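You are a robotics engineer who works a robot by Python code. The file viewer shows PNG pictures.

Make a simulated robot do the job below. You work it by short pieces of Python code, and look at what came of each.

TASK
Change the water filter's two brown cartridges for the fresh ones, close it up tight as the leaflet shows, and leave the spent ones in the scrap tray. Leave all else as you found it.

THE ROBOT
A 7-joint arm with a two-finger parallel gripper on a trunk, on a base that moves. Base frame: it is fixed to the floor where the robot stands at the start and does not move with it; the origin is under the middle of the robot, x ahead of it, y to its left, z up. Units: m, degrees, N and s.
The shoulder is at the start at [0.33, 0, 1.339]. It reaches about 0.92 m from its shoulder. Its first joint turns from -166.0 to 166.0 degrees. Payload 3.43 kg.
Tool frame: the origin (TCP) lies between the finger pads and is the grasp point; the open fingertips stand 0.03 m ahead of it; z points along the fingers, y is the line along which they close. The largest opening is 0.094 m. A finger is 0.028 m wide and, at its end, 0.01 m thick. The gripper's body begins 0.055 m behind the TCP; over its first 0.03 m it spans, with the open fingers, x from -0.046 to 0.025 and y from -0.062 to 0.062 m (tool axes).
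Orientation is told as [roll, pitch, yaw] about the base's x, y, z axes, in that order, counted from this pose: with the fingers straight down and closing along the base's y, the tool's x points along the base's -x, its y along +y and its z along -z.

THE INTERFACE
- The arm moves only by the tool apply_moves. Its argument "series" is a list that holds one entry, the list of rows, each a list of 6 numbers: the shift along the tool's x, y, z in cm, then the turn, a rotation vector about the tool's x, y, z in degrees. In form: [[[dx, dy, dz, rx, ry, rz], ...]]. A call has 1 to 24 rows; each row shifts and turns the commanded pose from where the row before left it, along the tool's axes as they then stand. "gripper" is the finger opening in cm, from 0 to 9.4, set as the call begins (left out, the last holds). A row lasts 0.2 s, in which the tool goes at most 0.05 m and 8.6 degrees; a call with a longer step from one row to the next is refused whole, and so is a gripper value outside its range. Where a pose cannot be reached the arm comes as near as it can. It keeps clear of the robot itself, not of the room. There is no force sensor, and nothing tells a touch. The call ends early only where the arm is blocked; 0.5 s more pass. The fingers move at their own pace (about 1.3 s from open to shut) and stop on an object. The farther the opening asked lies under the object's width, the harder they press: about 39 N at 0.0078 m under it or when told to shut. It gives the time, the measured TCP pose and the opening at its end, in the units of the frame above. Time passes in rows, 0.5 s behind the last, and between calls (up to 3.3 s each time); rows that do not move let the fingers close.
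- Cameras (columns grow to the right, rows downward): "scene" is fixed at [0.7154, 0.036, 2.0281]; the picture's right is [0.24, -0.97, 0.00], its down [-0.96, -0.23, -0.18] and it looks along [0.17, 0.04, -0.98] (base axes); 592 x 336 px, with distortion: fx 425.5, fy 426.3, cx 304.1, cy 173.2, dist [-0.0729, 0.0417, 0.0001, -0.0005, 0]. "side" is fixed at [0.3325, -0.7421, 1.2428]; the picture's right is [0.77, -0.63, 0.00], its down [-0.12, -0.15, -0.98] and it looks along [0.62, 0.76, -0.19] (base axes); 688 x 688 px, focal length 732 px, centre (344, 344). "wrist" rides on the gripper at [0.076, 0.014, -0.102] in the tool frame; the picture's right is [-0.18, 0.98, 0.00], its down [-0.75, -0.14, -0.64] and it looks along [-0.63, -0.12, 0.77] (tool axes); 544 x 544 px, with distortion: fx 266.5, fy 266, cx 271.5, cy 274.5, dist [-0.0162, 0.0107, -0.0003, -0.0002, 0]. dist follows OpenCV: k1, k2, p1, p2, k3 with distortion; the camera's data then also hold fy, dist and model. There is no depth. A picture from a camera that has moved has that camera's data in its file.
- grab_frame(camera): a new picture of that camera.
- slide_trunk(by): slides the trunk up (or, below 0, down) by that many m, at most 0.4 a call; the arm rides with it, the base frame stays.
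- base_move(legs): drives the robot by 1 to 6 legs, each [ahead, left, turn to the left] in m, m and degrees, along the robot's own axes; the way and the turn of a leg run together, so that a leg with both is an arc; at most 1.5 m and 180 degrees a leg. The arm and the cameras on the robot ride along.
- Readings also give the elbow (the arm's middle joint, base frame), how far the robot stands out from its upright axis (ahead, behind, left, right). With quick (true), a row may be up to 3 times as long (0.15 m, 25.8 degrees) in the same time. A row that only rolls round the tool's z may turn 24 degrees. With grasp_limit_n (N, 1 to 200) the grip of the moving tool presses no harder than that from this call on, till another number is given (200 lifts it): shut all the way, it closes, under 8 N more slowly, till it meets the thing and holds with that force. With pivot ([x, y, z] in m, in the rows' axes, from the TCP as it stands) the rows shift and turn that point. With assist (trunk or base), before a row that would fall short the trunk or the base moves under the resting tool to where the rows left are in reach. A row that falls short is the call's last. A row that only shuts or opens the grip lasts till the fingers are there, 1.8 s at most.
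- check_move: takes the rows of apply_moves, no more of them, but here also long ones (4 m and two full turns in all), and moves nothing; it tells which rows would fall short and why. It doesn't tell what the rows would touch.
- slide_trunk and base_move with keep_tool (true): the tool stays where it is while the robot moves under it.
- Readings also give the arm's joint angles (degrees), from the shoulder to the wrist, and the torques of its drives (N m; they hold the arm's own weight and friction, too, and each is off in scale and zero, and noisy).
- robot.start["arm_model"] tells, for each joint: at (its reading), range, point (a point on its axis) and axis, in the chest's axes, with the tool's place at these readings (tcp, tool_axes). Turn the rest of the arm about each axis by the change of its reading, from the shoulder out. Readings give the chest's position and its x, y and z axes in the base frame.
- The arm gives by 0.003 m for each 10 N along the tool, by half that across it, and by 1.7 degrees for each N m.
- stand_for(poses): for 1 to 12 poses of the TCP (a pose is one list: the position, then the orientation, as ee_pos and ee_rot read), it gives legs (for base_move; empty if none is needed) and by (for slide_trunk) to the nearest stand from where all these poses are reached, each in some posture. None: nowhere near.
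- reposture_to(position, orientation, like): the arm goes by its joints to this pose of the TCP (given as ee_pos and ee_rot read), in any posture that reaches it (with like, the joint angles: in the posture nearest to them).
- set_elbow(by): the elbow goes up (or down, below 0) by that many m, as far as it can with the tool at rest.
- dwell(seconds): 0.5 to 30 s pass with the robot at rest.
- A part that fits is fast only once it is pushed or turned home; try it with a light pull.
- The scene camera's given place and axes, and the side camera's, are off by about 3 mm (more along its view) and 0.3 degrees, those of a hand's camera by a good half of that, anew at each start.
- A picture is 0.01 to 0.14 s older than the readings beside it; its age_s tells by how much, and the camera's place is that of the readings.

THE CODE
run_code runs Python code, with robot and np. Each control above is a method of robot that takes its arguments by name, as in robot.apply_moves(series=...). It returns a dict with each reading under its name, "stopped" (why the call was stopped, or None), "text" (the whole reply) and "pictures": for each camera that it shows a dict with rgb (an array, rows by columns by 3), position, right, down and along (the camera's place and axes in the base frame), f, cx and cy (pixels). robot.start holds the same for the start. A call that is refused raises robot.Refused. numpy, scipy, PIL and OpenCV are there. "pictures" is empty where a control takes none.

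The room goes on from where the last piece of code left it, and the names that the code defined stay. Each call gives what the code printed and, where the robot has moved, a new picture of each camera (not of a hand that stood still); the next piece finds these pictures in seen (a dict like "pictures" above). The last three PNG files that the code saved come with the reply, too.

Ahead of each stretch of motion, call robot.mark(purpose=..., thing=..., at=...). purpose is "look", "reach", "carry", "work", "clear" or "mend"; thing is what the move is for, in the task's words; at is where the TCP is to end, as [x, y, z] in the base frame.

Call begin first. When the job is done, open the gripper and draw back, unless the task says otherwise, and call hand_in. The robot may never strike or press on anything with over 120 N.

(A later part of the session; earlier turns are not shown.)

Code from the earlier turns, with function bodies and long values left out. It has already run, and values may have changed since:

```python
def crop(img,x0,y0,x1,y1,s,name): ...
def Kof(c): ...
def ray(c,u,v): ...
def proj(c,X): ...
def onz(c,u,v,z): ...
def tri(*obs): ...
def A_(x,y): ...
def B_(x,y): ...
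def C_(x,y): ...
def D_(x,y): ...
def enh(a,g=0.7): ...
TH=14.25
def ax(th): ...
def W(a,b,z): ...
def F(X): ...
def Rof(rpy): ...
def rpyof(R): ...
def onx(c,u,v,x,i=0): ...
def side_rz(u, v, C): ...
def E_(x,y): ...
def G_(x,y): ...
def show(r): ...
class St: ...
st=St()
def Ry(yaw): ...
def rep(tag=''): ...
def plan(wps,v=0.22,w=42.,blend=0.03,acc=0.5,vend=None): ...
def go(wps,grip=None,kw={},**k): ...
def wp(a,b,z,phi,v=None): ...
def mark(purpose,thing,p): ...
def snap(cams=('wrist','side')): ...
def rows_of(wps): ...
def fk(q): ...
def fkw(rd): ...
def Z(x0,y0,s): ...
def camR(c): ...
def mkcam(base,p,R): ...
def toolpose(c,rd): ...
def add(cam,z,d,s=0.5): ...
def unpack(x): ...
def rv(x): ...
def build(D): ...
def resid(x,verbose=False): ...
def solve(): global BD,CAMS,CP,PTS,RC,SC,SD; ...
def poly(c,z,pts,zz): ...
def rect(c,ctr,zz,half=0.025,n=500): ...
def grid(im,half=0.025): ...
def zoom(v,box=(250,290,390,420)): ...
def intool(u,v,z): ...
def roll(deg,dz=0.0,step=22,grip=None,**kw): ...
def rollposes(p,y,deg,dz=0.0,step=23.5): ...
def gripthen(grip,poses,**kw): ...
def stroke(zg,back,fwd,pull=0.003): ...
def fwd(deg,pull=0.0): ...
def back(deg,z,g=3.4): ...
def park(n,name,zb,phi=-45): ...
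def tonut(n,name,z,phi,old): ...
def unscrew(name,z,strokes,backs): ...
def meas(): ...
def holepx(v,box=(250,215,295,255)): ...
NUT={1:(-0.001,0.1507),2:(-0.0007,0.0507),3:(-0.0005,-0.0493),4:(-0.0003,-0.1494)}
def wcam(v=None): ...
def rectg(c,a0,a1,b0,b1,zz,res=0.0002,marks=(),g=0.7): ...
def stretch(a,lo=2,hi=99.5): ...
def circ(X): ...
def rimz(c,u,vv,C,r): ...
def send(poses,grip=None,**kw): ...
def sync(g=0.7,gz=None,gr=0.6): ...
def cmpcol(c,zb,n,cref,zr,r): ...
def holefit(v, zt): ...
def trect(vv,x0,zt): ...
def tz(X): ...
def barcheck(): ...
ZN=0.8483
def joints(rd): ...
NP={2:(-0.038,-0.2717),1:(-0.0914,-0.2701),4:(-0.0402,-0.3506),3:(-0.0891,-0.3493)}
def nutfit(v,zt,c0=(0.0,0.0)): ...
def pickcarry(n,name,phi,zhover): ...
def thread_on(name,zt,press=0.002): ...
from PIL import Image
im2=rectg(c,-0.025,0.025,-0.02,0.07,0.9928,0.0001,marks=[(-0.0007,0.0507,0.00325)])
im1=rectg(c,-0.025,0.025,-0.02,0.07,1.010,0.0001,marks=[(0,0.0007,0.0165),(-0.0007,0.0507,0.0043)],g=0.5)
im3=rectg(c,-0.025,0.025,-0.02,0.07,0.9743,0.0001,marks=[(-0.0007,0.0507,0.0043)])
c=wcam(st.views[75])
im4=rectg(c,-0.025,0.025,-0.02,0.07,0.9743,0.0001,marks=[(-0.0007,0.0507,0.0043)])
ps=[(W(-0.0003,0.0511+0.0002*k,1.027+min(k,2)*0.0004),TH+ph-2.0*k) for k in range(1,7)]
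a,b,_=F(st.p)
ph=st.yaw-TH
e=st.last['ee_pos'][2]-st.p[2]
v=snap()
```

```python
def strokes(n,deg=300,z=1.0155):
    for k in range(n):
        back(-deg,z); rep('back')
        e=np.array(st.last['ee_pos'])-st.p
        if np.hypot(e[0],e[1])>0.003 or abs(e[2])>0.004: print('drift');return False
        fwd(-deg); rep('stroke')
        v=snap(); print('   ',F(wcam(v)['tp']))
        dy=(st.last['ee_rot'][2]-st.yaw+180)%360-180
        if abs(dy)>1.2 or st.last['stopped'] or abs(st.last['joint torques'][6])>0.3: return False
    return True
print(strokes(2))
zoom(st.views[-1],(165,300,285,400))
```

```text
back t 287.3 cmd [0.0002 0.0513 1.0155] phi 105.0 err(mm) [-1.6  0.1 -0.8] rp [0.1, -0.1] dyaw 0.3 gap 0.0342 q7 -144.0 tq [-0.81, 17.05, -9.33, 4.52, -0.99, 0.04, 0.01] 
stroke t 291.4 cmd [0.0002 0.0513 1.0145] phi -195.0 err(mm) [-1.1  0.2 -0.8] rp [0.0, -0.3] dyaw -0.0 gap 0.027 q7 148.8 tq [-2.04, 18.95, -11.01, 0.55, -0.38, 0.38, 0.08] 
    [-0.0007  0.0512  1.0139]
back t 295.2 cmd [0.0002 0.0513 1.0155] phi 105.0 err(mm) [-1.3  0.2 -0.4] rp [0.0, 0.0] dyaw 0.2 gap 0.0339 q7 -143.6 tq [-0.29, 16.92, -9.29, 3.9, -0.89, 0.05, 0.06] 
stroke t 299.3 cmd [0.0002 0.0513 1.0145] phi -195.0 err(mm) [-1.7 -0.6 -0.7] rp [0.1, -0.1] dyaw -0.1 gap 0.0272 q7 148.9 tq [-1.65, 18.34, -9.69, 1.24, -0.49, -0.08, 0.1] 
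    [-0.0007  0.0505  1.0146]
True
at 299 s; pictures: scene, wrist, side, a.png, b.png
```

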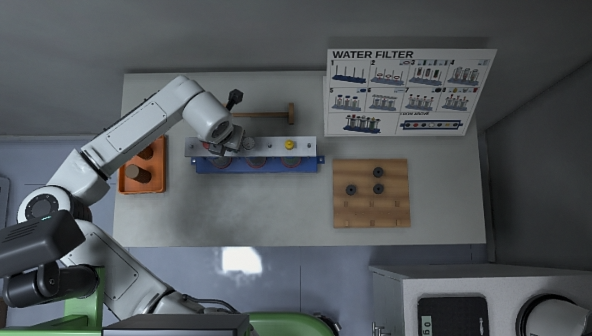

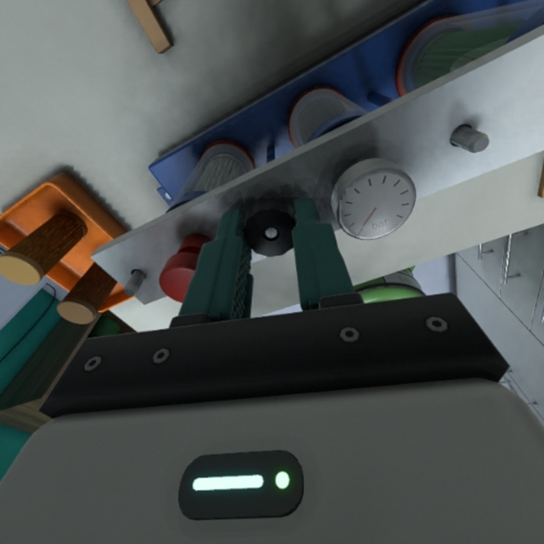

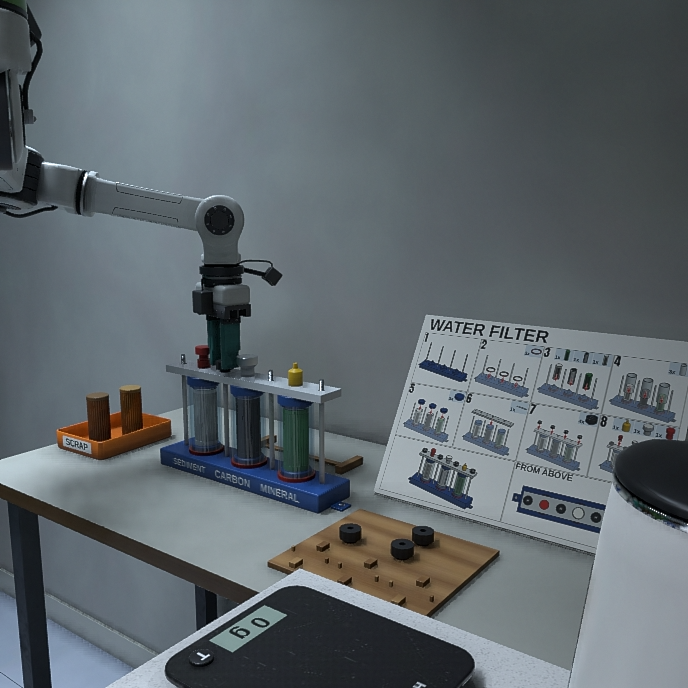

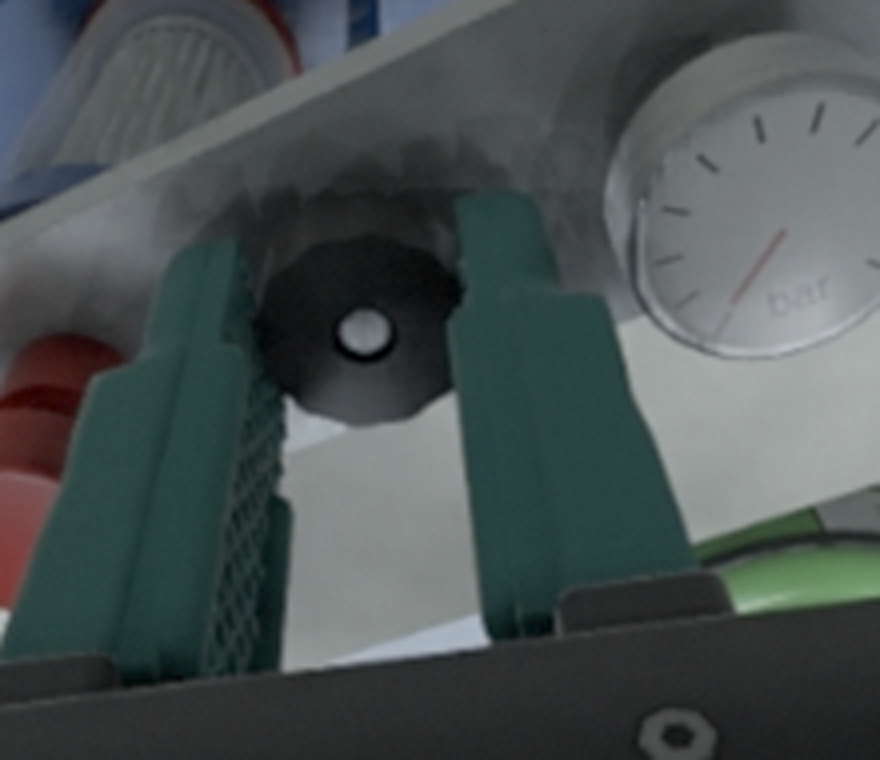

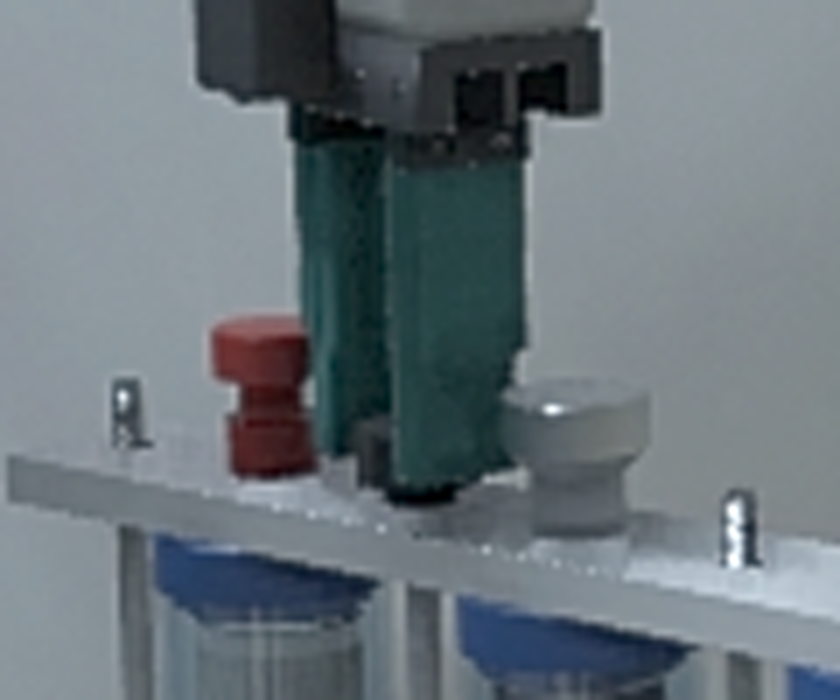

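```python
def dyaw(): return (st.last['ee_rot'][2]-st.yaw+180)%360-180
back(-300,1.016); rep('back')
fwd(-135); rep('135')
tot=135
while tot<295:
    if abs(dyaw())>0.9 or st.last['joint torques'][6]>0.3 or st.last['joint torques'][6]<-0.2 or st.last['stopped']: break
    roll(-20,-0.00125*20/360); tot+=20; rep(str(tot))
v=snap(); zoom(v,(165,300,285,400)); print(F(wcam(v)['tp']))
```

```text
back t 303.2 cmd [0.0002 0.0513 1.016 ] phi 105.0 err(mm) [ 0.4  0.6 -1.4] rp [0.0, 0.2] dyaw 0.2 gap 0.034 q7 -143.5 tq [-0.96, 15.92, -9.45, 4.68, -0.96, 0.27, 0.09] 
135 t 305.7 cmd [0.0002 0.0513 1.0155] phi -30.0 err(mm) [ 0.4 -0.3 -0.3] rp [-0.2, -0.5] dyaw 0.2 gap 0.0271 q7 -14.5 tq [-1.81, 18.42, -8.87, 1.92, -0.86, -0.79, 0.19] 
155 t 306.6 cmd [0.0002 0.0513 1.0155] phi -50.0 err(mm) [ 0.2 -0.5 -0.4] rp [-0.1, -0.4] dyaw -0.1 gap 0.0271 q7 5.1 tq [-2.36, 17.54, -8.38, 2.73, -0.78, -0.65, 0.2] 
175 t 307.4 cmd [0.0002 0.0513 1.0154] phi -70.0 err(mm) [ 0.1 -0.6 -0.3] rp [-0.2, -0.3] dyaw 0.2 gap 0.0271 q7 24.4 tq [-1.17, 18.47, -9.67, 2.03, -0.45, -0.47, 0.39] 
[0.0005 0.0509 1.015 ]
at 307 s; pictures: scene, wrist, side, a.png, b.png
```

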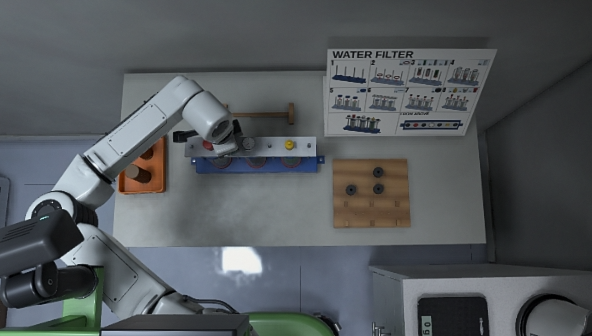

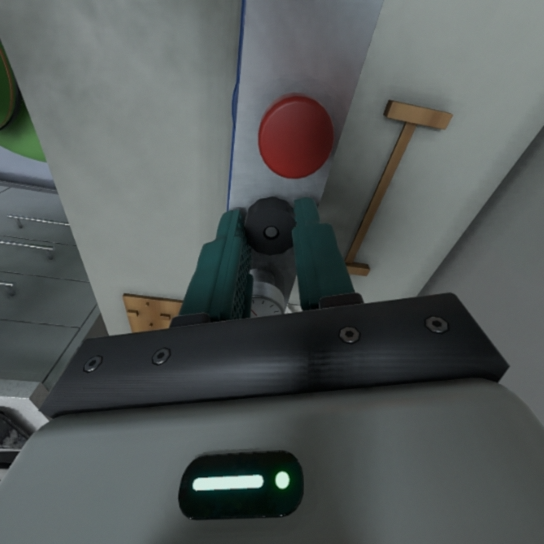

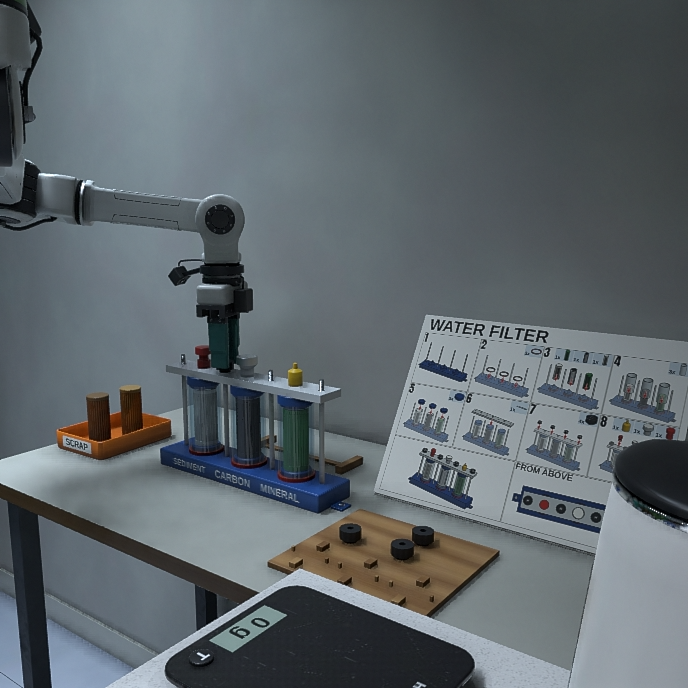

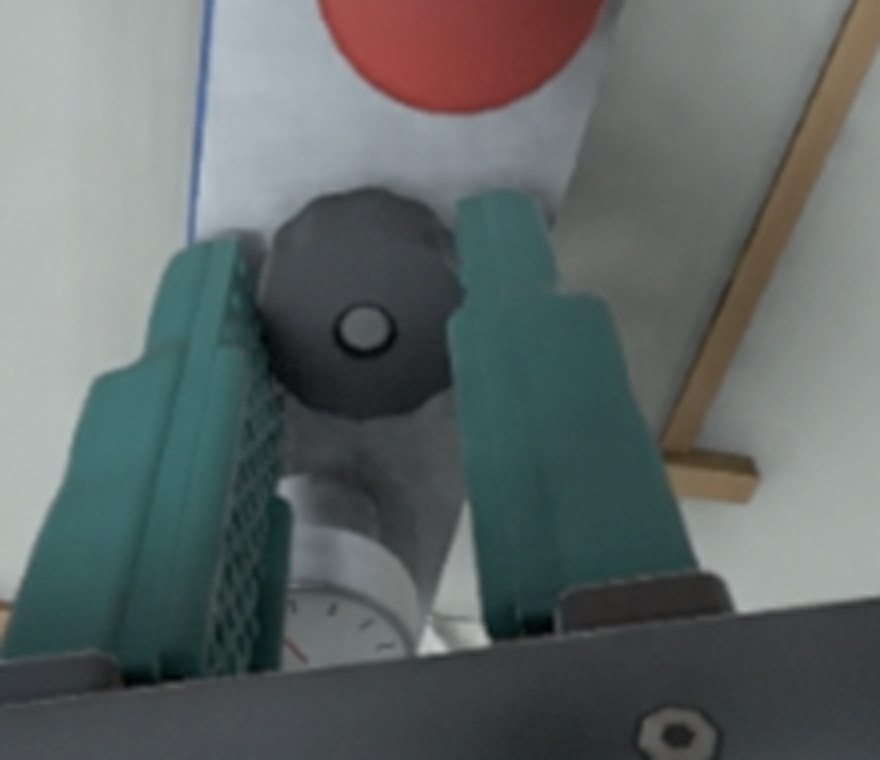

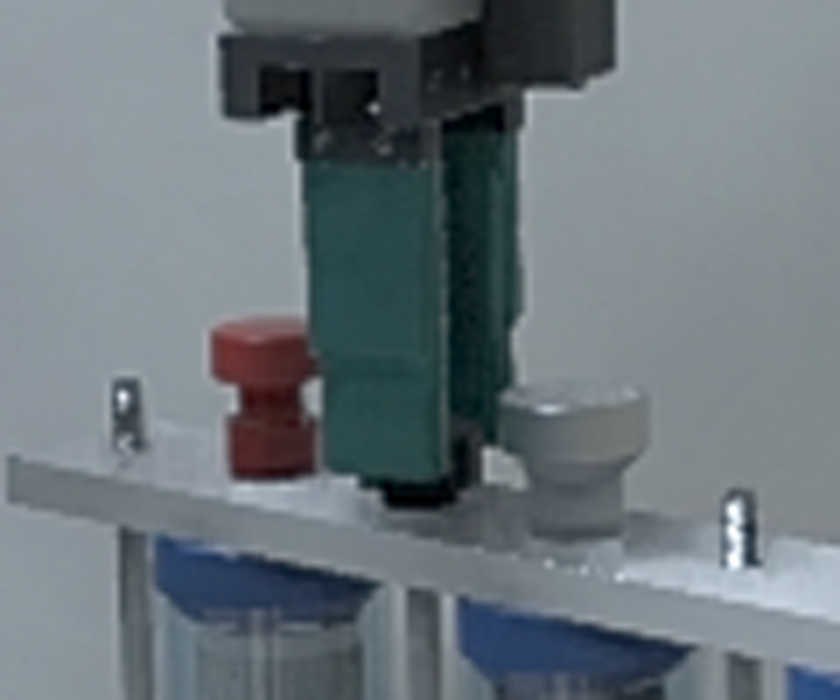

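```python
for k in range(4):
    roll(-10,-0.00125*10/360); tot+=10; rep(str(tot))
    if abs(dyaw())>1.5 or st.last['joint torques'][6]>0.85 or st.last['stopped'] or st.last['finger_gap']>0.0276: break
v=snap(); zoom(v,(165,300,285,400)); print(F(wcam(v)['tp']))
```

```text
185 t 308.1 cmd [0.0002 0.0513 1.0154] phi -80.0 err(mm) [ 0.1 -0.6 -0.3] rp [-0.2, -0.3] dyaw 0.7 gap 0.0271 q7 34.1 tq [-1.91, 18.18, -9.6, 1.4, -0.37, -0.28, 0.34] 
195 t 308.9 cmd [0.0002 0.0513 1.0153] phi -90.0 err(mm) [-0.1 -0.7 -0.3] rp [-0.1, -0.3] dyaw 0.4 gap 0.0271 q7 44.1 tq [-2.23, 18.19, -8.99, 1.95, -0.79, -0.73, 0.35] 
205 t 309.7 cmd [0.0002 0.0513 1.0153] phi -100.0 err(mm) [-0.2 -0.6 -0.3] rp [-0.1, -0.4] dyaw 0.6 gap 0.0271 q7 53.7 tq [-2.46, 18.17, -9.04, 2.28, -0.71, -0.6, 0.34] 
215 t 310.4 cmd [0.0002 0.0513 1.0153] phi -110.0 err(mm) [-0.2 -0.6 -0.3] rp [-0.1, -0.5] dyaw 0.8 gap 0.0271 q7 63.4 tq [-1.59, 19.24, -9.42, 1.29, -0.2, -0.21, 0.38] 
[0.     0.0503 1.0152]
at 310 s; pictures: scene, wrist, side, a.png, b.png
```

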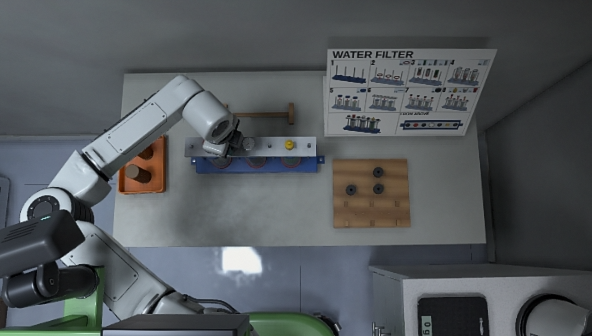

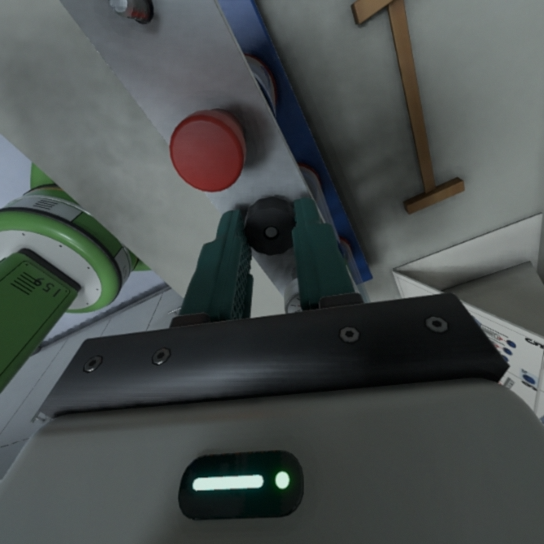

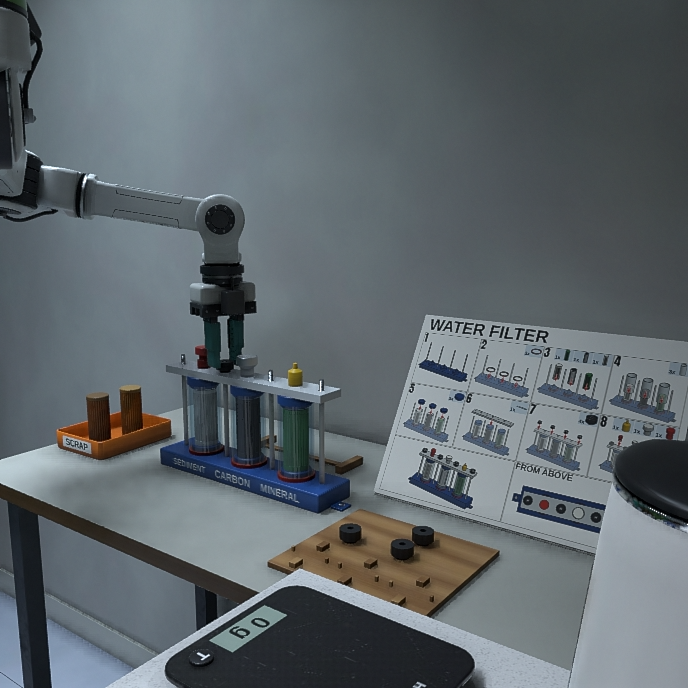

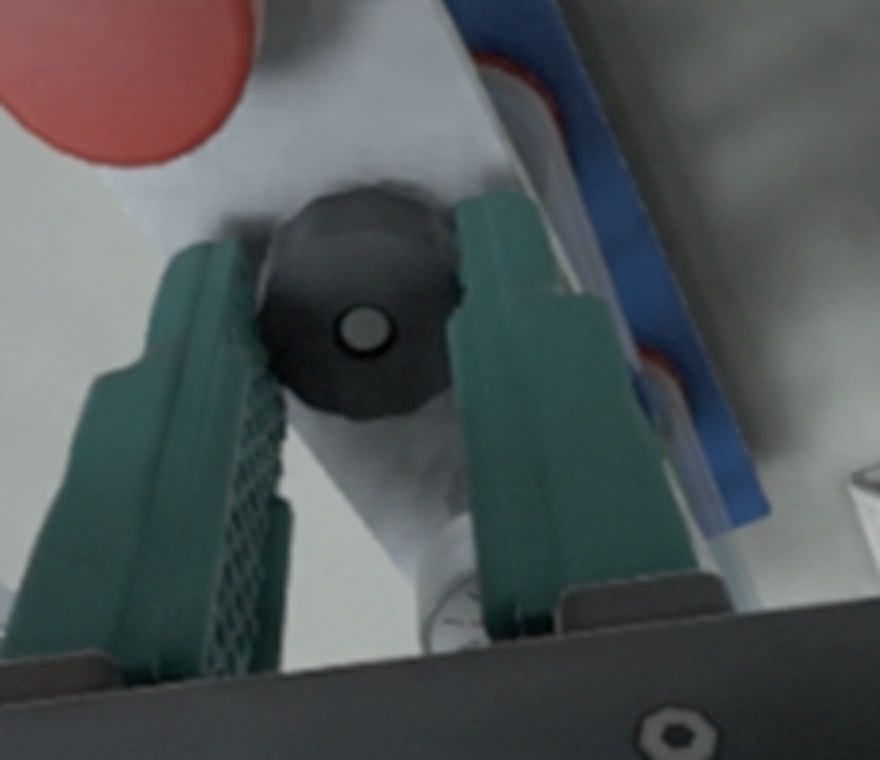

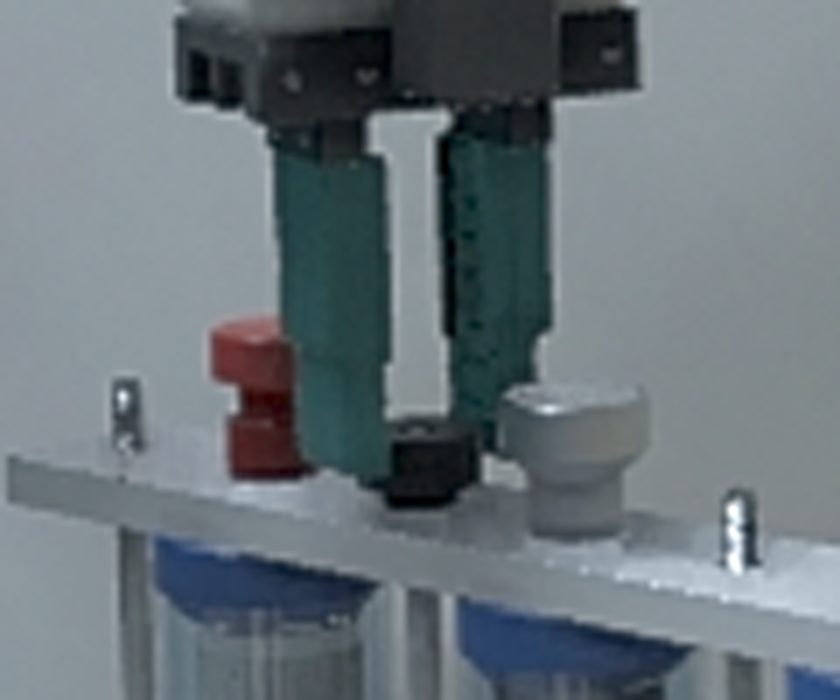

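```python
for k in range(5):
    roll(-17,-0.00125*17/360); tot+=17; rep(str(tot))
    if abs(dyaw())>1.6 or st.last['joint torques'][6]>0.8 or st.last['stopped'] or st.last['finger_gap']>0.0276: break
v=snap(); zoom(v,(165,300,285,400)); print(F(wcam(v)['tp']))
crop(enh(st.views[16]['wrist']['rgb'].astype(float),0.7),180,150,400,340,4,'c.png')
```

```text
232 t 311.1 cmd [0.0002 0.0513 1.0152] phi -127.0 err(mm) [-1.  -1.9  0.2] rp [0.1, -0.3] dyaw 0.7 gap 0.0271 q7 80.3 tq [-2.58, 18.59, -9.69, 0.96, -0.18, -0.51, 0.33] 
249 t 311.9 cmd [0.0002 0.0513 1.0151] phi -144.0 err(mm) [-1.  -1.8  0.3] rp [0.2, -0.5] dyaw 0.7 gap 0.0271 q7 97.3 tq [-1.37, 19.29, -9.69, 1.1, -0.28, -0.32, 0.35] 
266 t 312.6 cmd [0.0002 0.0513 1.0151] phi -161.0 err(mm) [-1.  -1.4  0.7] rp [0.3, -0.1] dyaw 0.8 gap 0.0279 q7 114.4 tq [-1.41, 18.4, -8.29, 2.81, -0.97, -0.54, 0.49] 
[0.     0.0501 1.0152]
at 313 s; pictures: scene, wrist, side, a.png, b.png, c.png
```

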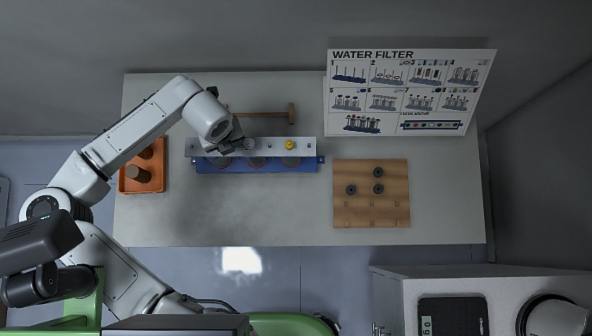

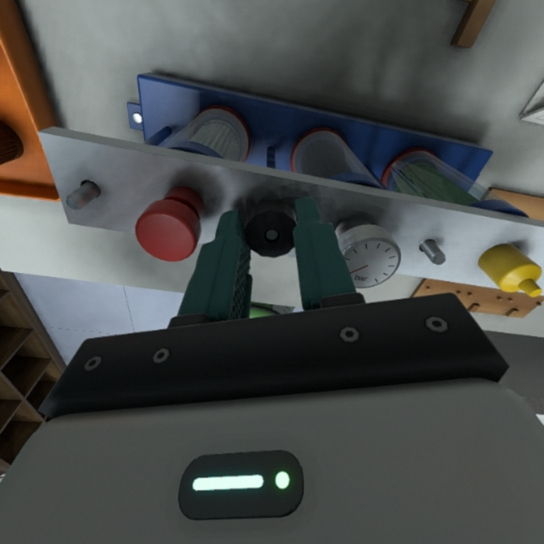

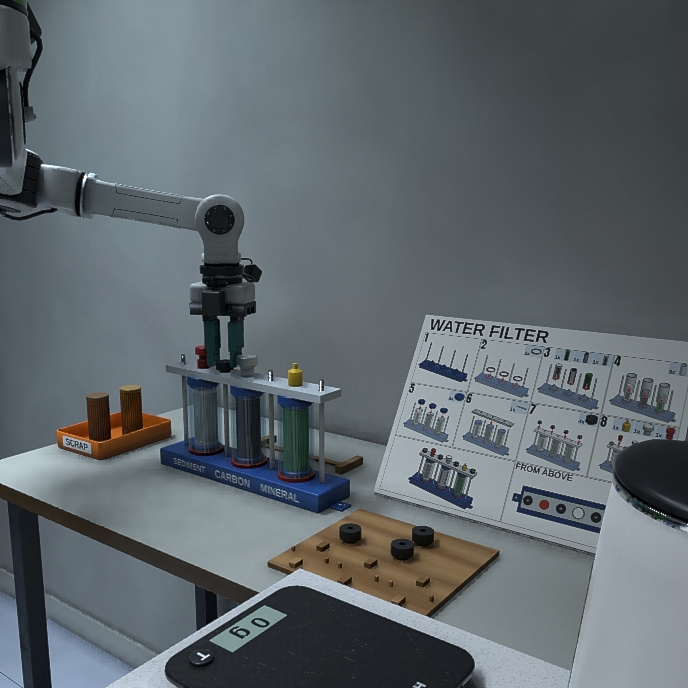

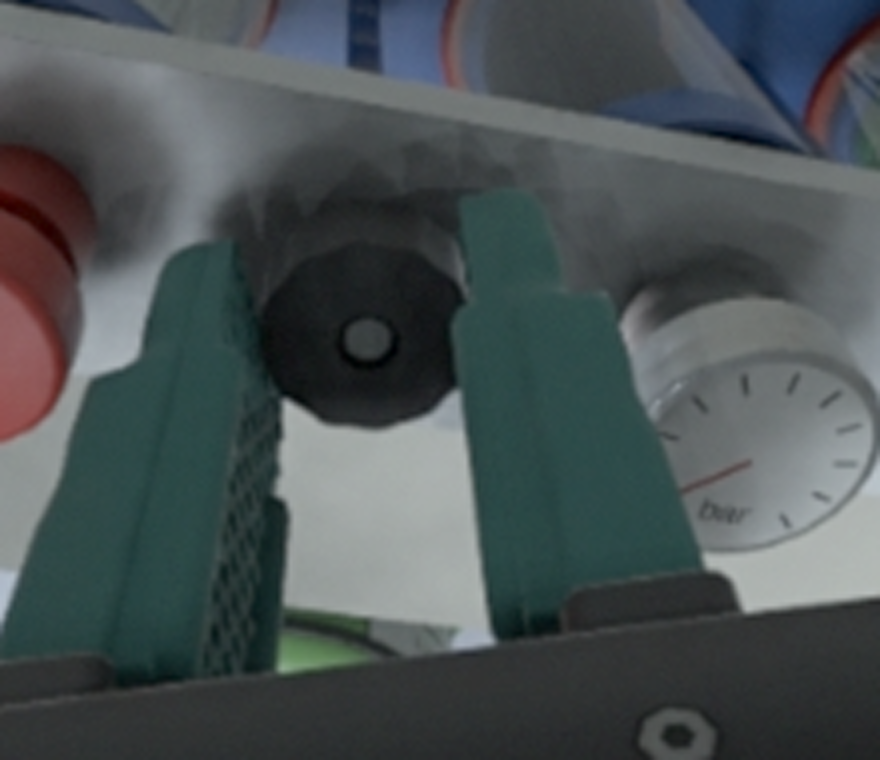

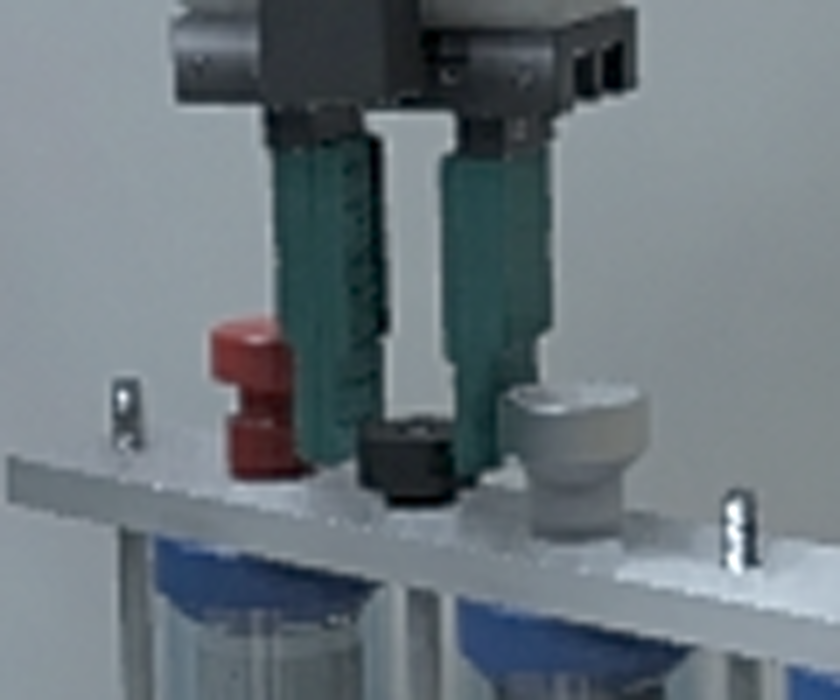

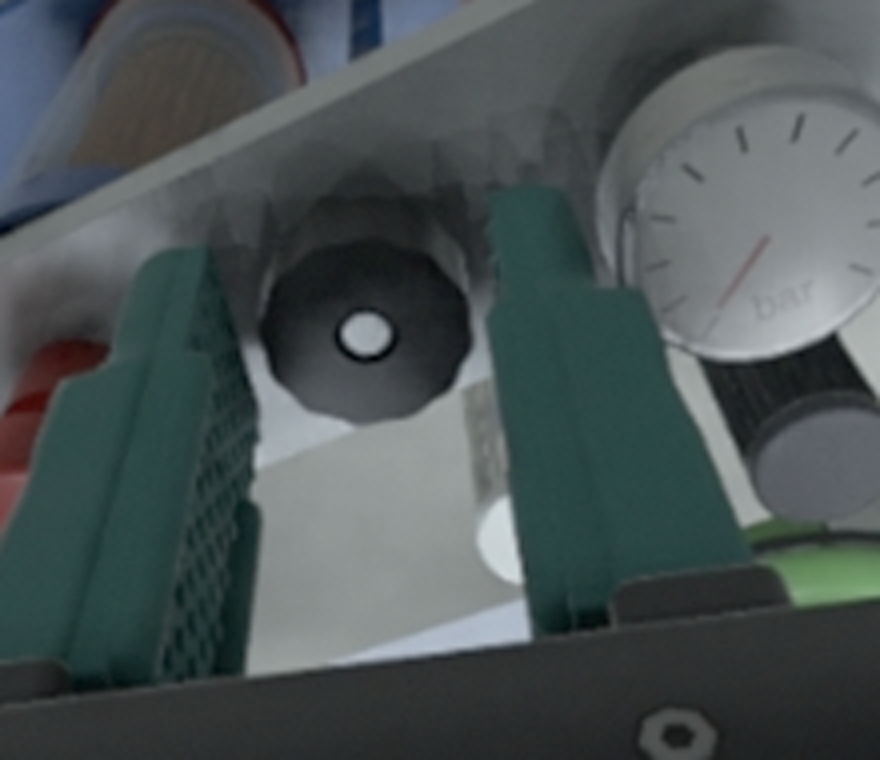

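```python
a,b,_=F(st.p); ph=st.yaw-TH
mark('clear','second nut',W(a,b,1.06))
send([(st.p.copy(),st.yaw)],grip=3.5); rep('open'); sync(0.6)
a,b,_=F(st.p); ph=st.yaw-TH
mark('reach','third nut',W(*NP[3],ZN))
go([wp(a,b,1.07,ph+6),wp(-0.06,-0.29,1.07,-75),wp(*NP[3],0.96,-50),wp(*NP[3],0.878,-45,0.12)],grip=3.8,blend=[0.025,0.05,0.03])
print(F(st.last['elbow']),st.last['joint angles'])
v=snap(); c=wcam(v); print(F(c['tp']))
Image.fromarray(rectg(c,NP[3][0]-0.03,NP[3][0]+0.03,NP[3][1]-0.03,NP[3][1]+0.03,0.8261,0.0001,marks=[(*NP[3],0.0043),(*NP[3],0.0146)])).save('a.png')
```

```text
open t 313.3 cmd [0.0002 0.0513 1.0151] phi -161.0 err(mm) [-0.4  1.4 -1.1] rp [-0.1, 0.1] dyaw 0.3 gap 0.0347 q7 114.7 tq [-0.21, 18.24, -10.09, 2.15, -1.0, 0.0, 0.08] 
sync [-0.7  0.8 -1. ] [ 0.19 -0.1   0.28]
19 rows t 317.5 cmd [-0.0891 -0.3493  0.878 ] phi -45.0 err(mm) [0.7 0.7 1.3] rp [0.1, 0.2] dyaw 0.2 gap 0.0375 q7 -37.4 tq [-0.87, 18.16, -9.11, 5.34, -0.97, 0.18, -0.01] 
[-0.0988 -0.0231  1.1427] [-2.3, 58.3, 93.2, 81.7, -59.0, -83.0, -37.4]
[-0.0884 -0.3485  0.8788]
at 318 s; pictures: scene, wrist, side, a.png
```

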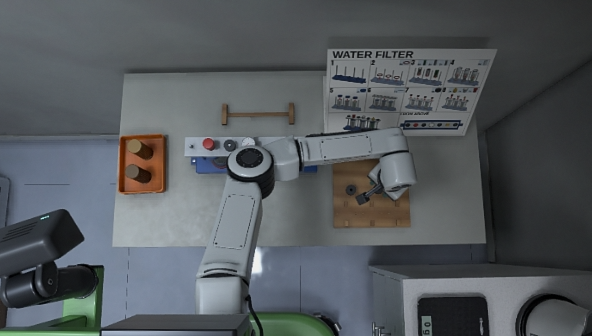

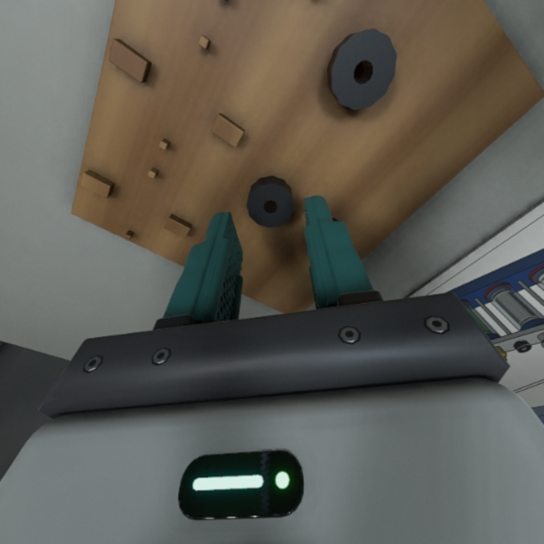

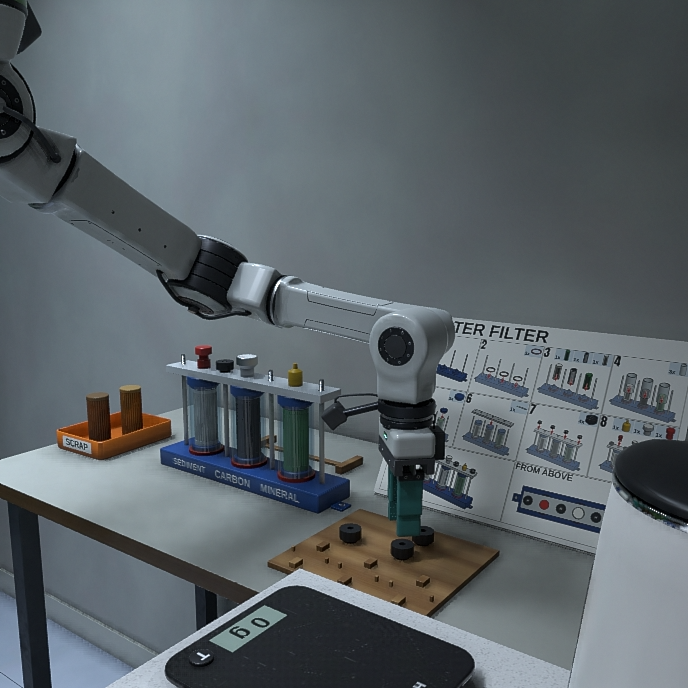

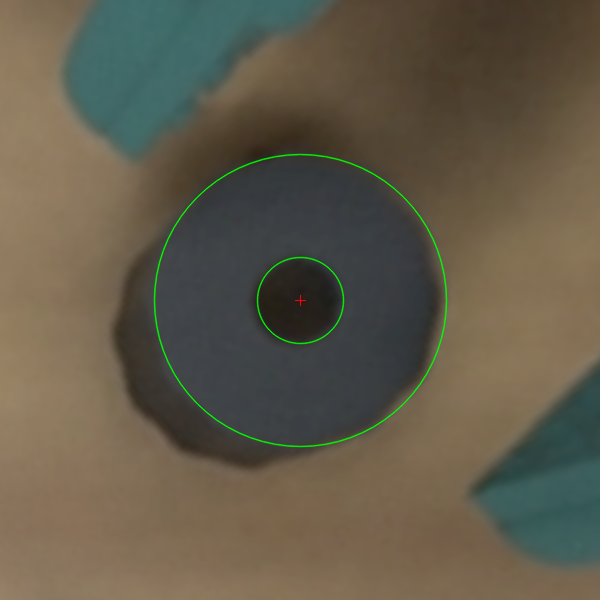

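```python
sync(0.7)
tg=(NP[3][0],NP[3][1]+0.0004)
go([wp(*tg,0.8478,-45,0.07)])
v=snap()
off,zt=pickcarry(3,'third nut',105,0.036)
v=snap(); c=wcam(v); print(F(c['tp']))
def showrod(v,n,zt,name='a.png'):
    c=wcam(v); a,b=NUT[n]
    i1=rectg(c,a-0.015,a+0.015,b-0.015,b+0.015,0.9928,0.00005,marks=[(a,b,0.00325)])
    i2=rectg(c,a-0.015,a+0.015,b-0.015,b+0.015,0.9743,0.00005,marks=[(a,b,0.0048)])
    Image.fromarray(np.hstack([i1,i2])).save(name)
showrod(v,3,zt)
crop(enh(v['side']['rgb'].astype(float),0.7),215,300,335,400,7,'b.png')
crop(enh(v['wrist']['rgb'].astype(float),0.7),180,130,400,320,4,'c.png')
```

```text
sync [0.7 0.8 0.8] [0.01 0.06 0.21]
3 rows t 318.5 cmd [-0.0891 -0.3489  0.8478] phi -45.0 err(mm) [-0.  -1.2  0.9] rp [0.1, 0.2] dyaw 0.2 gap 0.0375 q7 -36.0 tq [-0.62, 17.51, -8.76, 4.93, -0.86, 0.18, 0.04] 
closed t 319.2 cmd [-0.0891 -0.3489  0.8478] phi -45.0 err(mm) [-0.3 -1.7  0.2] rp [0.1, 0.2] dyaw 0.2 gap 0.0271 q7 -36.0 tq [-0.58, 18.47, -8.63, 5.18, -1.0, 0.16, 0.07] 
nut in tool [ 0.001  -0.0004] 0.022224881484131265
21 rows t 323.8 cmd [-0.0011 -0.0484  1.0698] phi 105.0 err(mm) [-0.9 -1.   0.6] rp [0.1, 0.1] dyaw 0.1 gap 0.0271 q7 -162.2 tq [-0.54, 17.29, -9.75, 3.03, -1.0, 0.14, 0.14] 
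[-0.1528  0.2399  1.2249] [-48.1, 71.1, 84.2, 107.9, -73.6, -100.9, -162.2]
[-0.0017 -0.0504  1.0699]
at 324 s; pictures: scene, wrist, side, a.png, b.png, c.png
```

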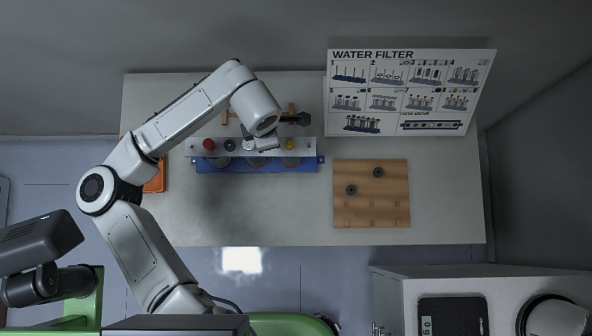

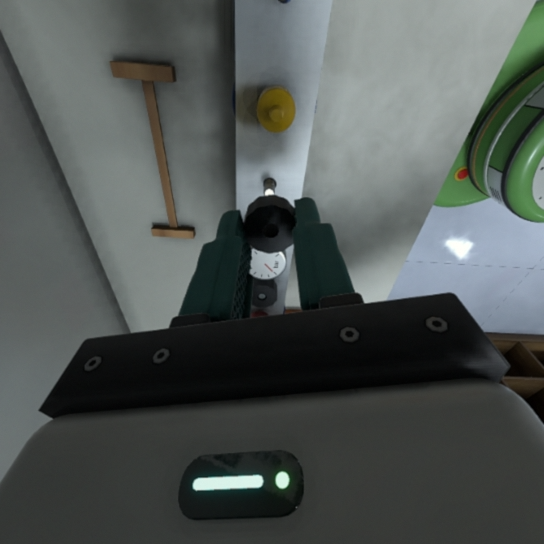

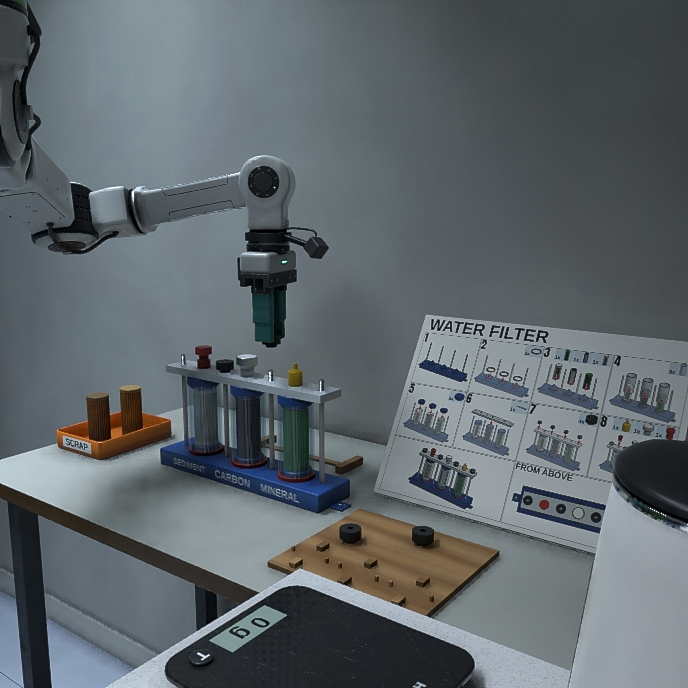

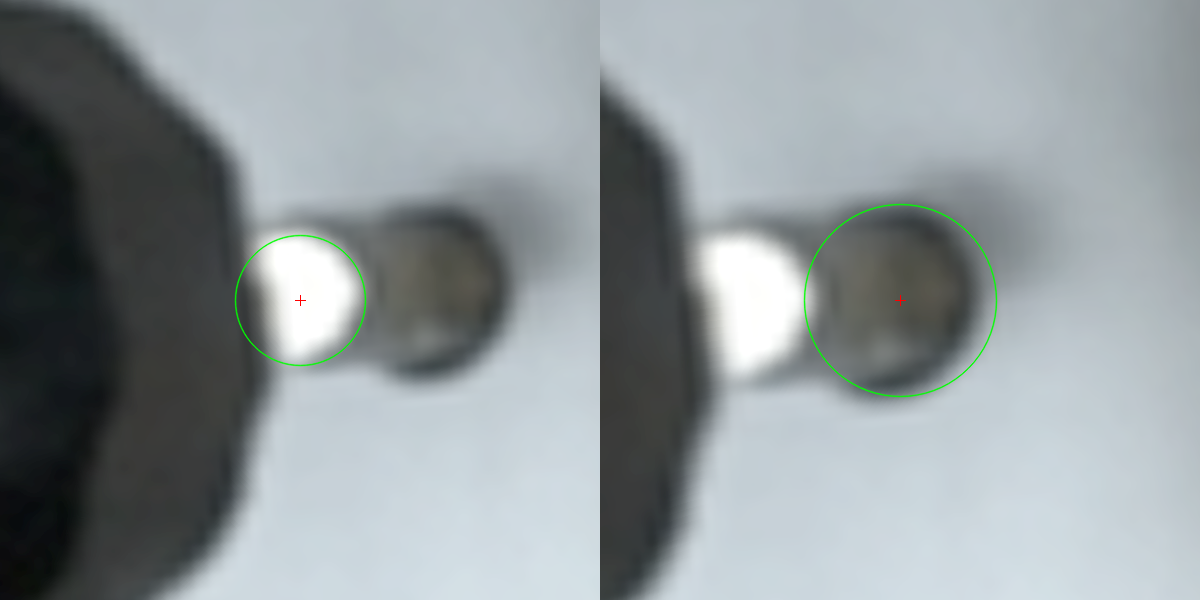

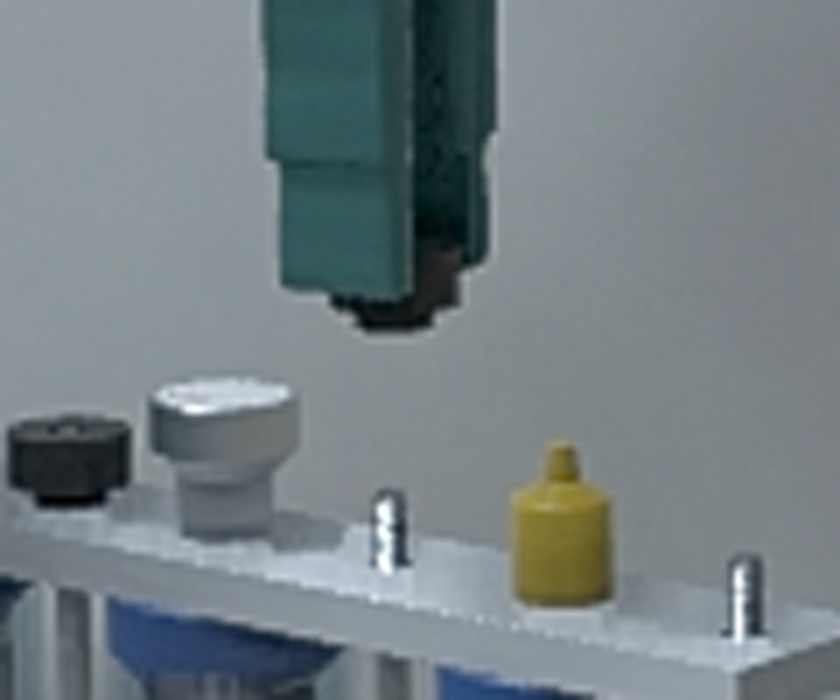

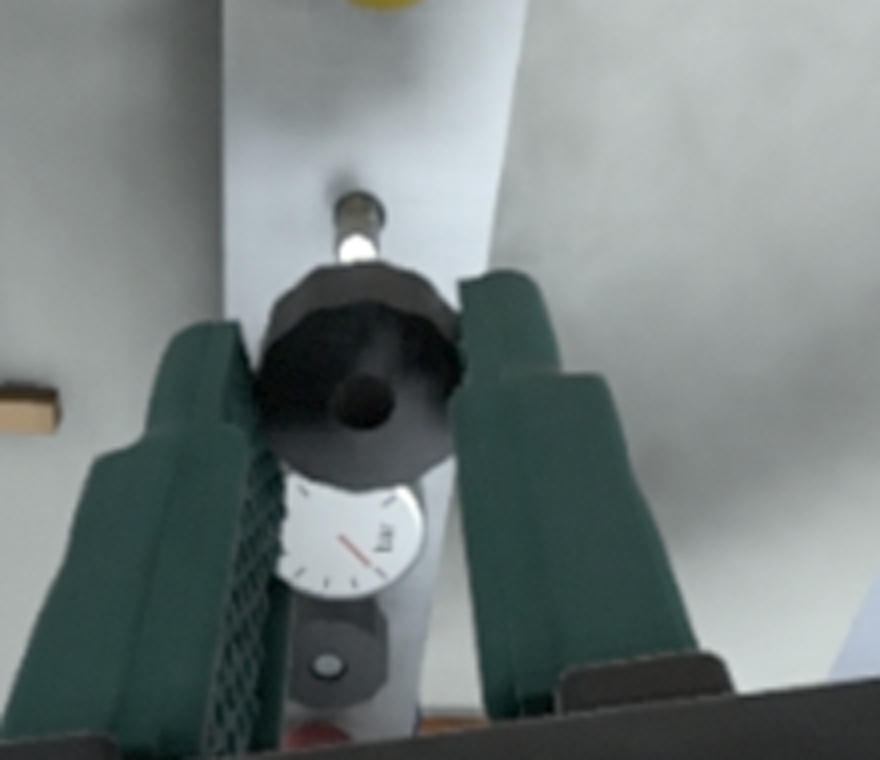

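```python
vA=st.views[-1]
a,b,_=F(st.p); ph=st.yaw-TH
zrod=0.9928+0.0188+zt
mark('carry','third nut',W(a+0.0005,b+0.0025,zrod+0.003))
go([wp(a+0.0005,b+0.0025,zrod+0.003,ph,0.05)])
vB=snap()
ims=[]
for v in (vA,vB):
    c=wcam(v); p=c['tp']+c['tR']@np.r_[off,zt+0.0188]; print(F(c['tp']),'foot',F(p))
    ims.append(np.hstack([rectg(c,-0.015,0.015,-0.1143,-0.0843,1.008,0.00005,marks=[(-0.0004,-0.0993,0.003)]),rectg(c,-0.015,0.015,-0.0143,0.0157,1.008,0.00005,marks=[(0,0.0007,0.012)])]))
Image.fromarray(np.vstack(ims)).save('a.png')
crop(enh(vB['side']['rgb'].astype(float),0.7),240,335,300,400,14,'b.png')
```

```text
4 rows t 325.0 cmd [-0.0006 -0.0459  1.0368] phi 105.0 err(mm) [-0.9 -0.4 -0.6] rp [0.1, 0.1] dyaw 0.1 gap 0.0271 q7 -160.3 tq [-0.94, 16.56, -10.4, 3.9, -0.99, 0.18, 0.06] 
[-0.0017 -0.0504  1.0699] foot [-0.0012 -0.0513  1.0289]
[-0.0014 -0.0465  1.0361] foot [-0.0008 -0.0474  0.9951]
at 325 s; pictures: scene, wrist, side, a.png, b.png
```

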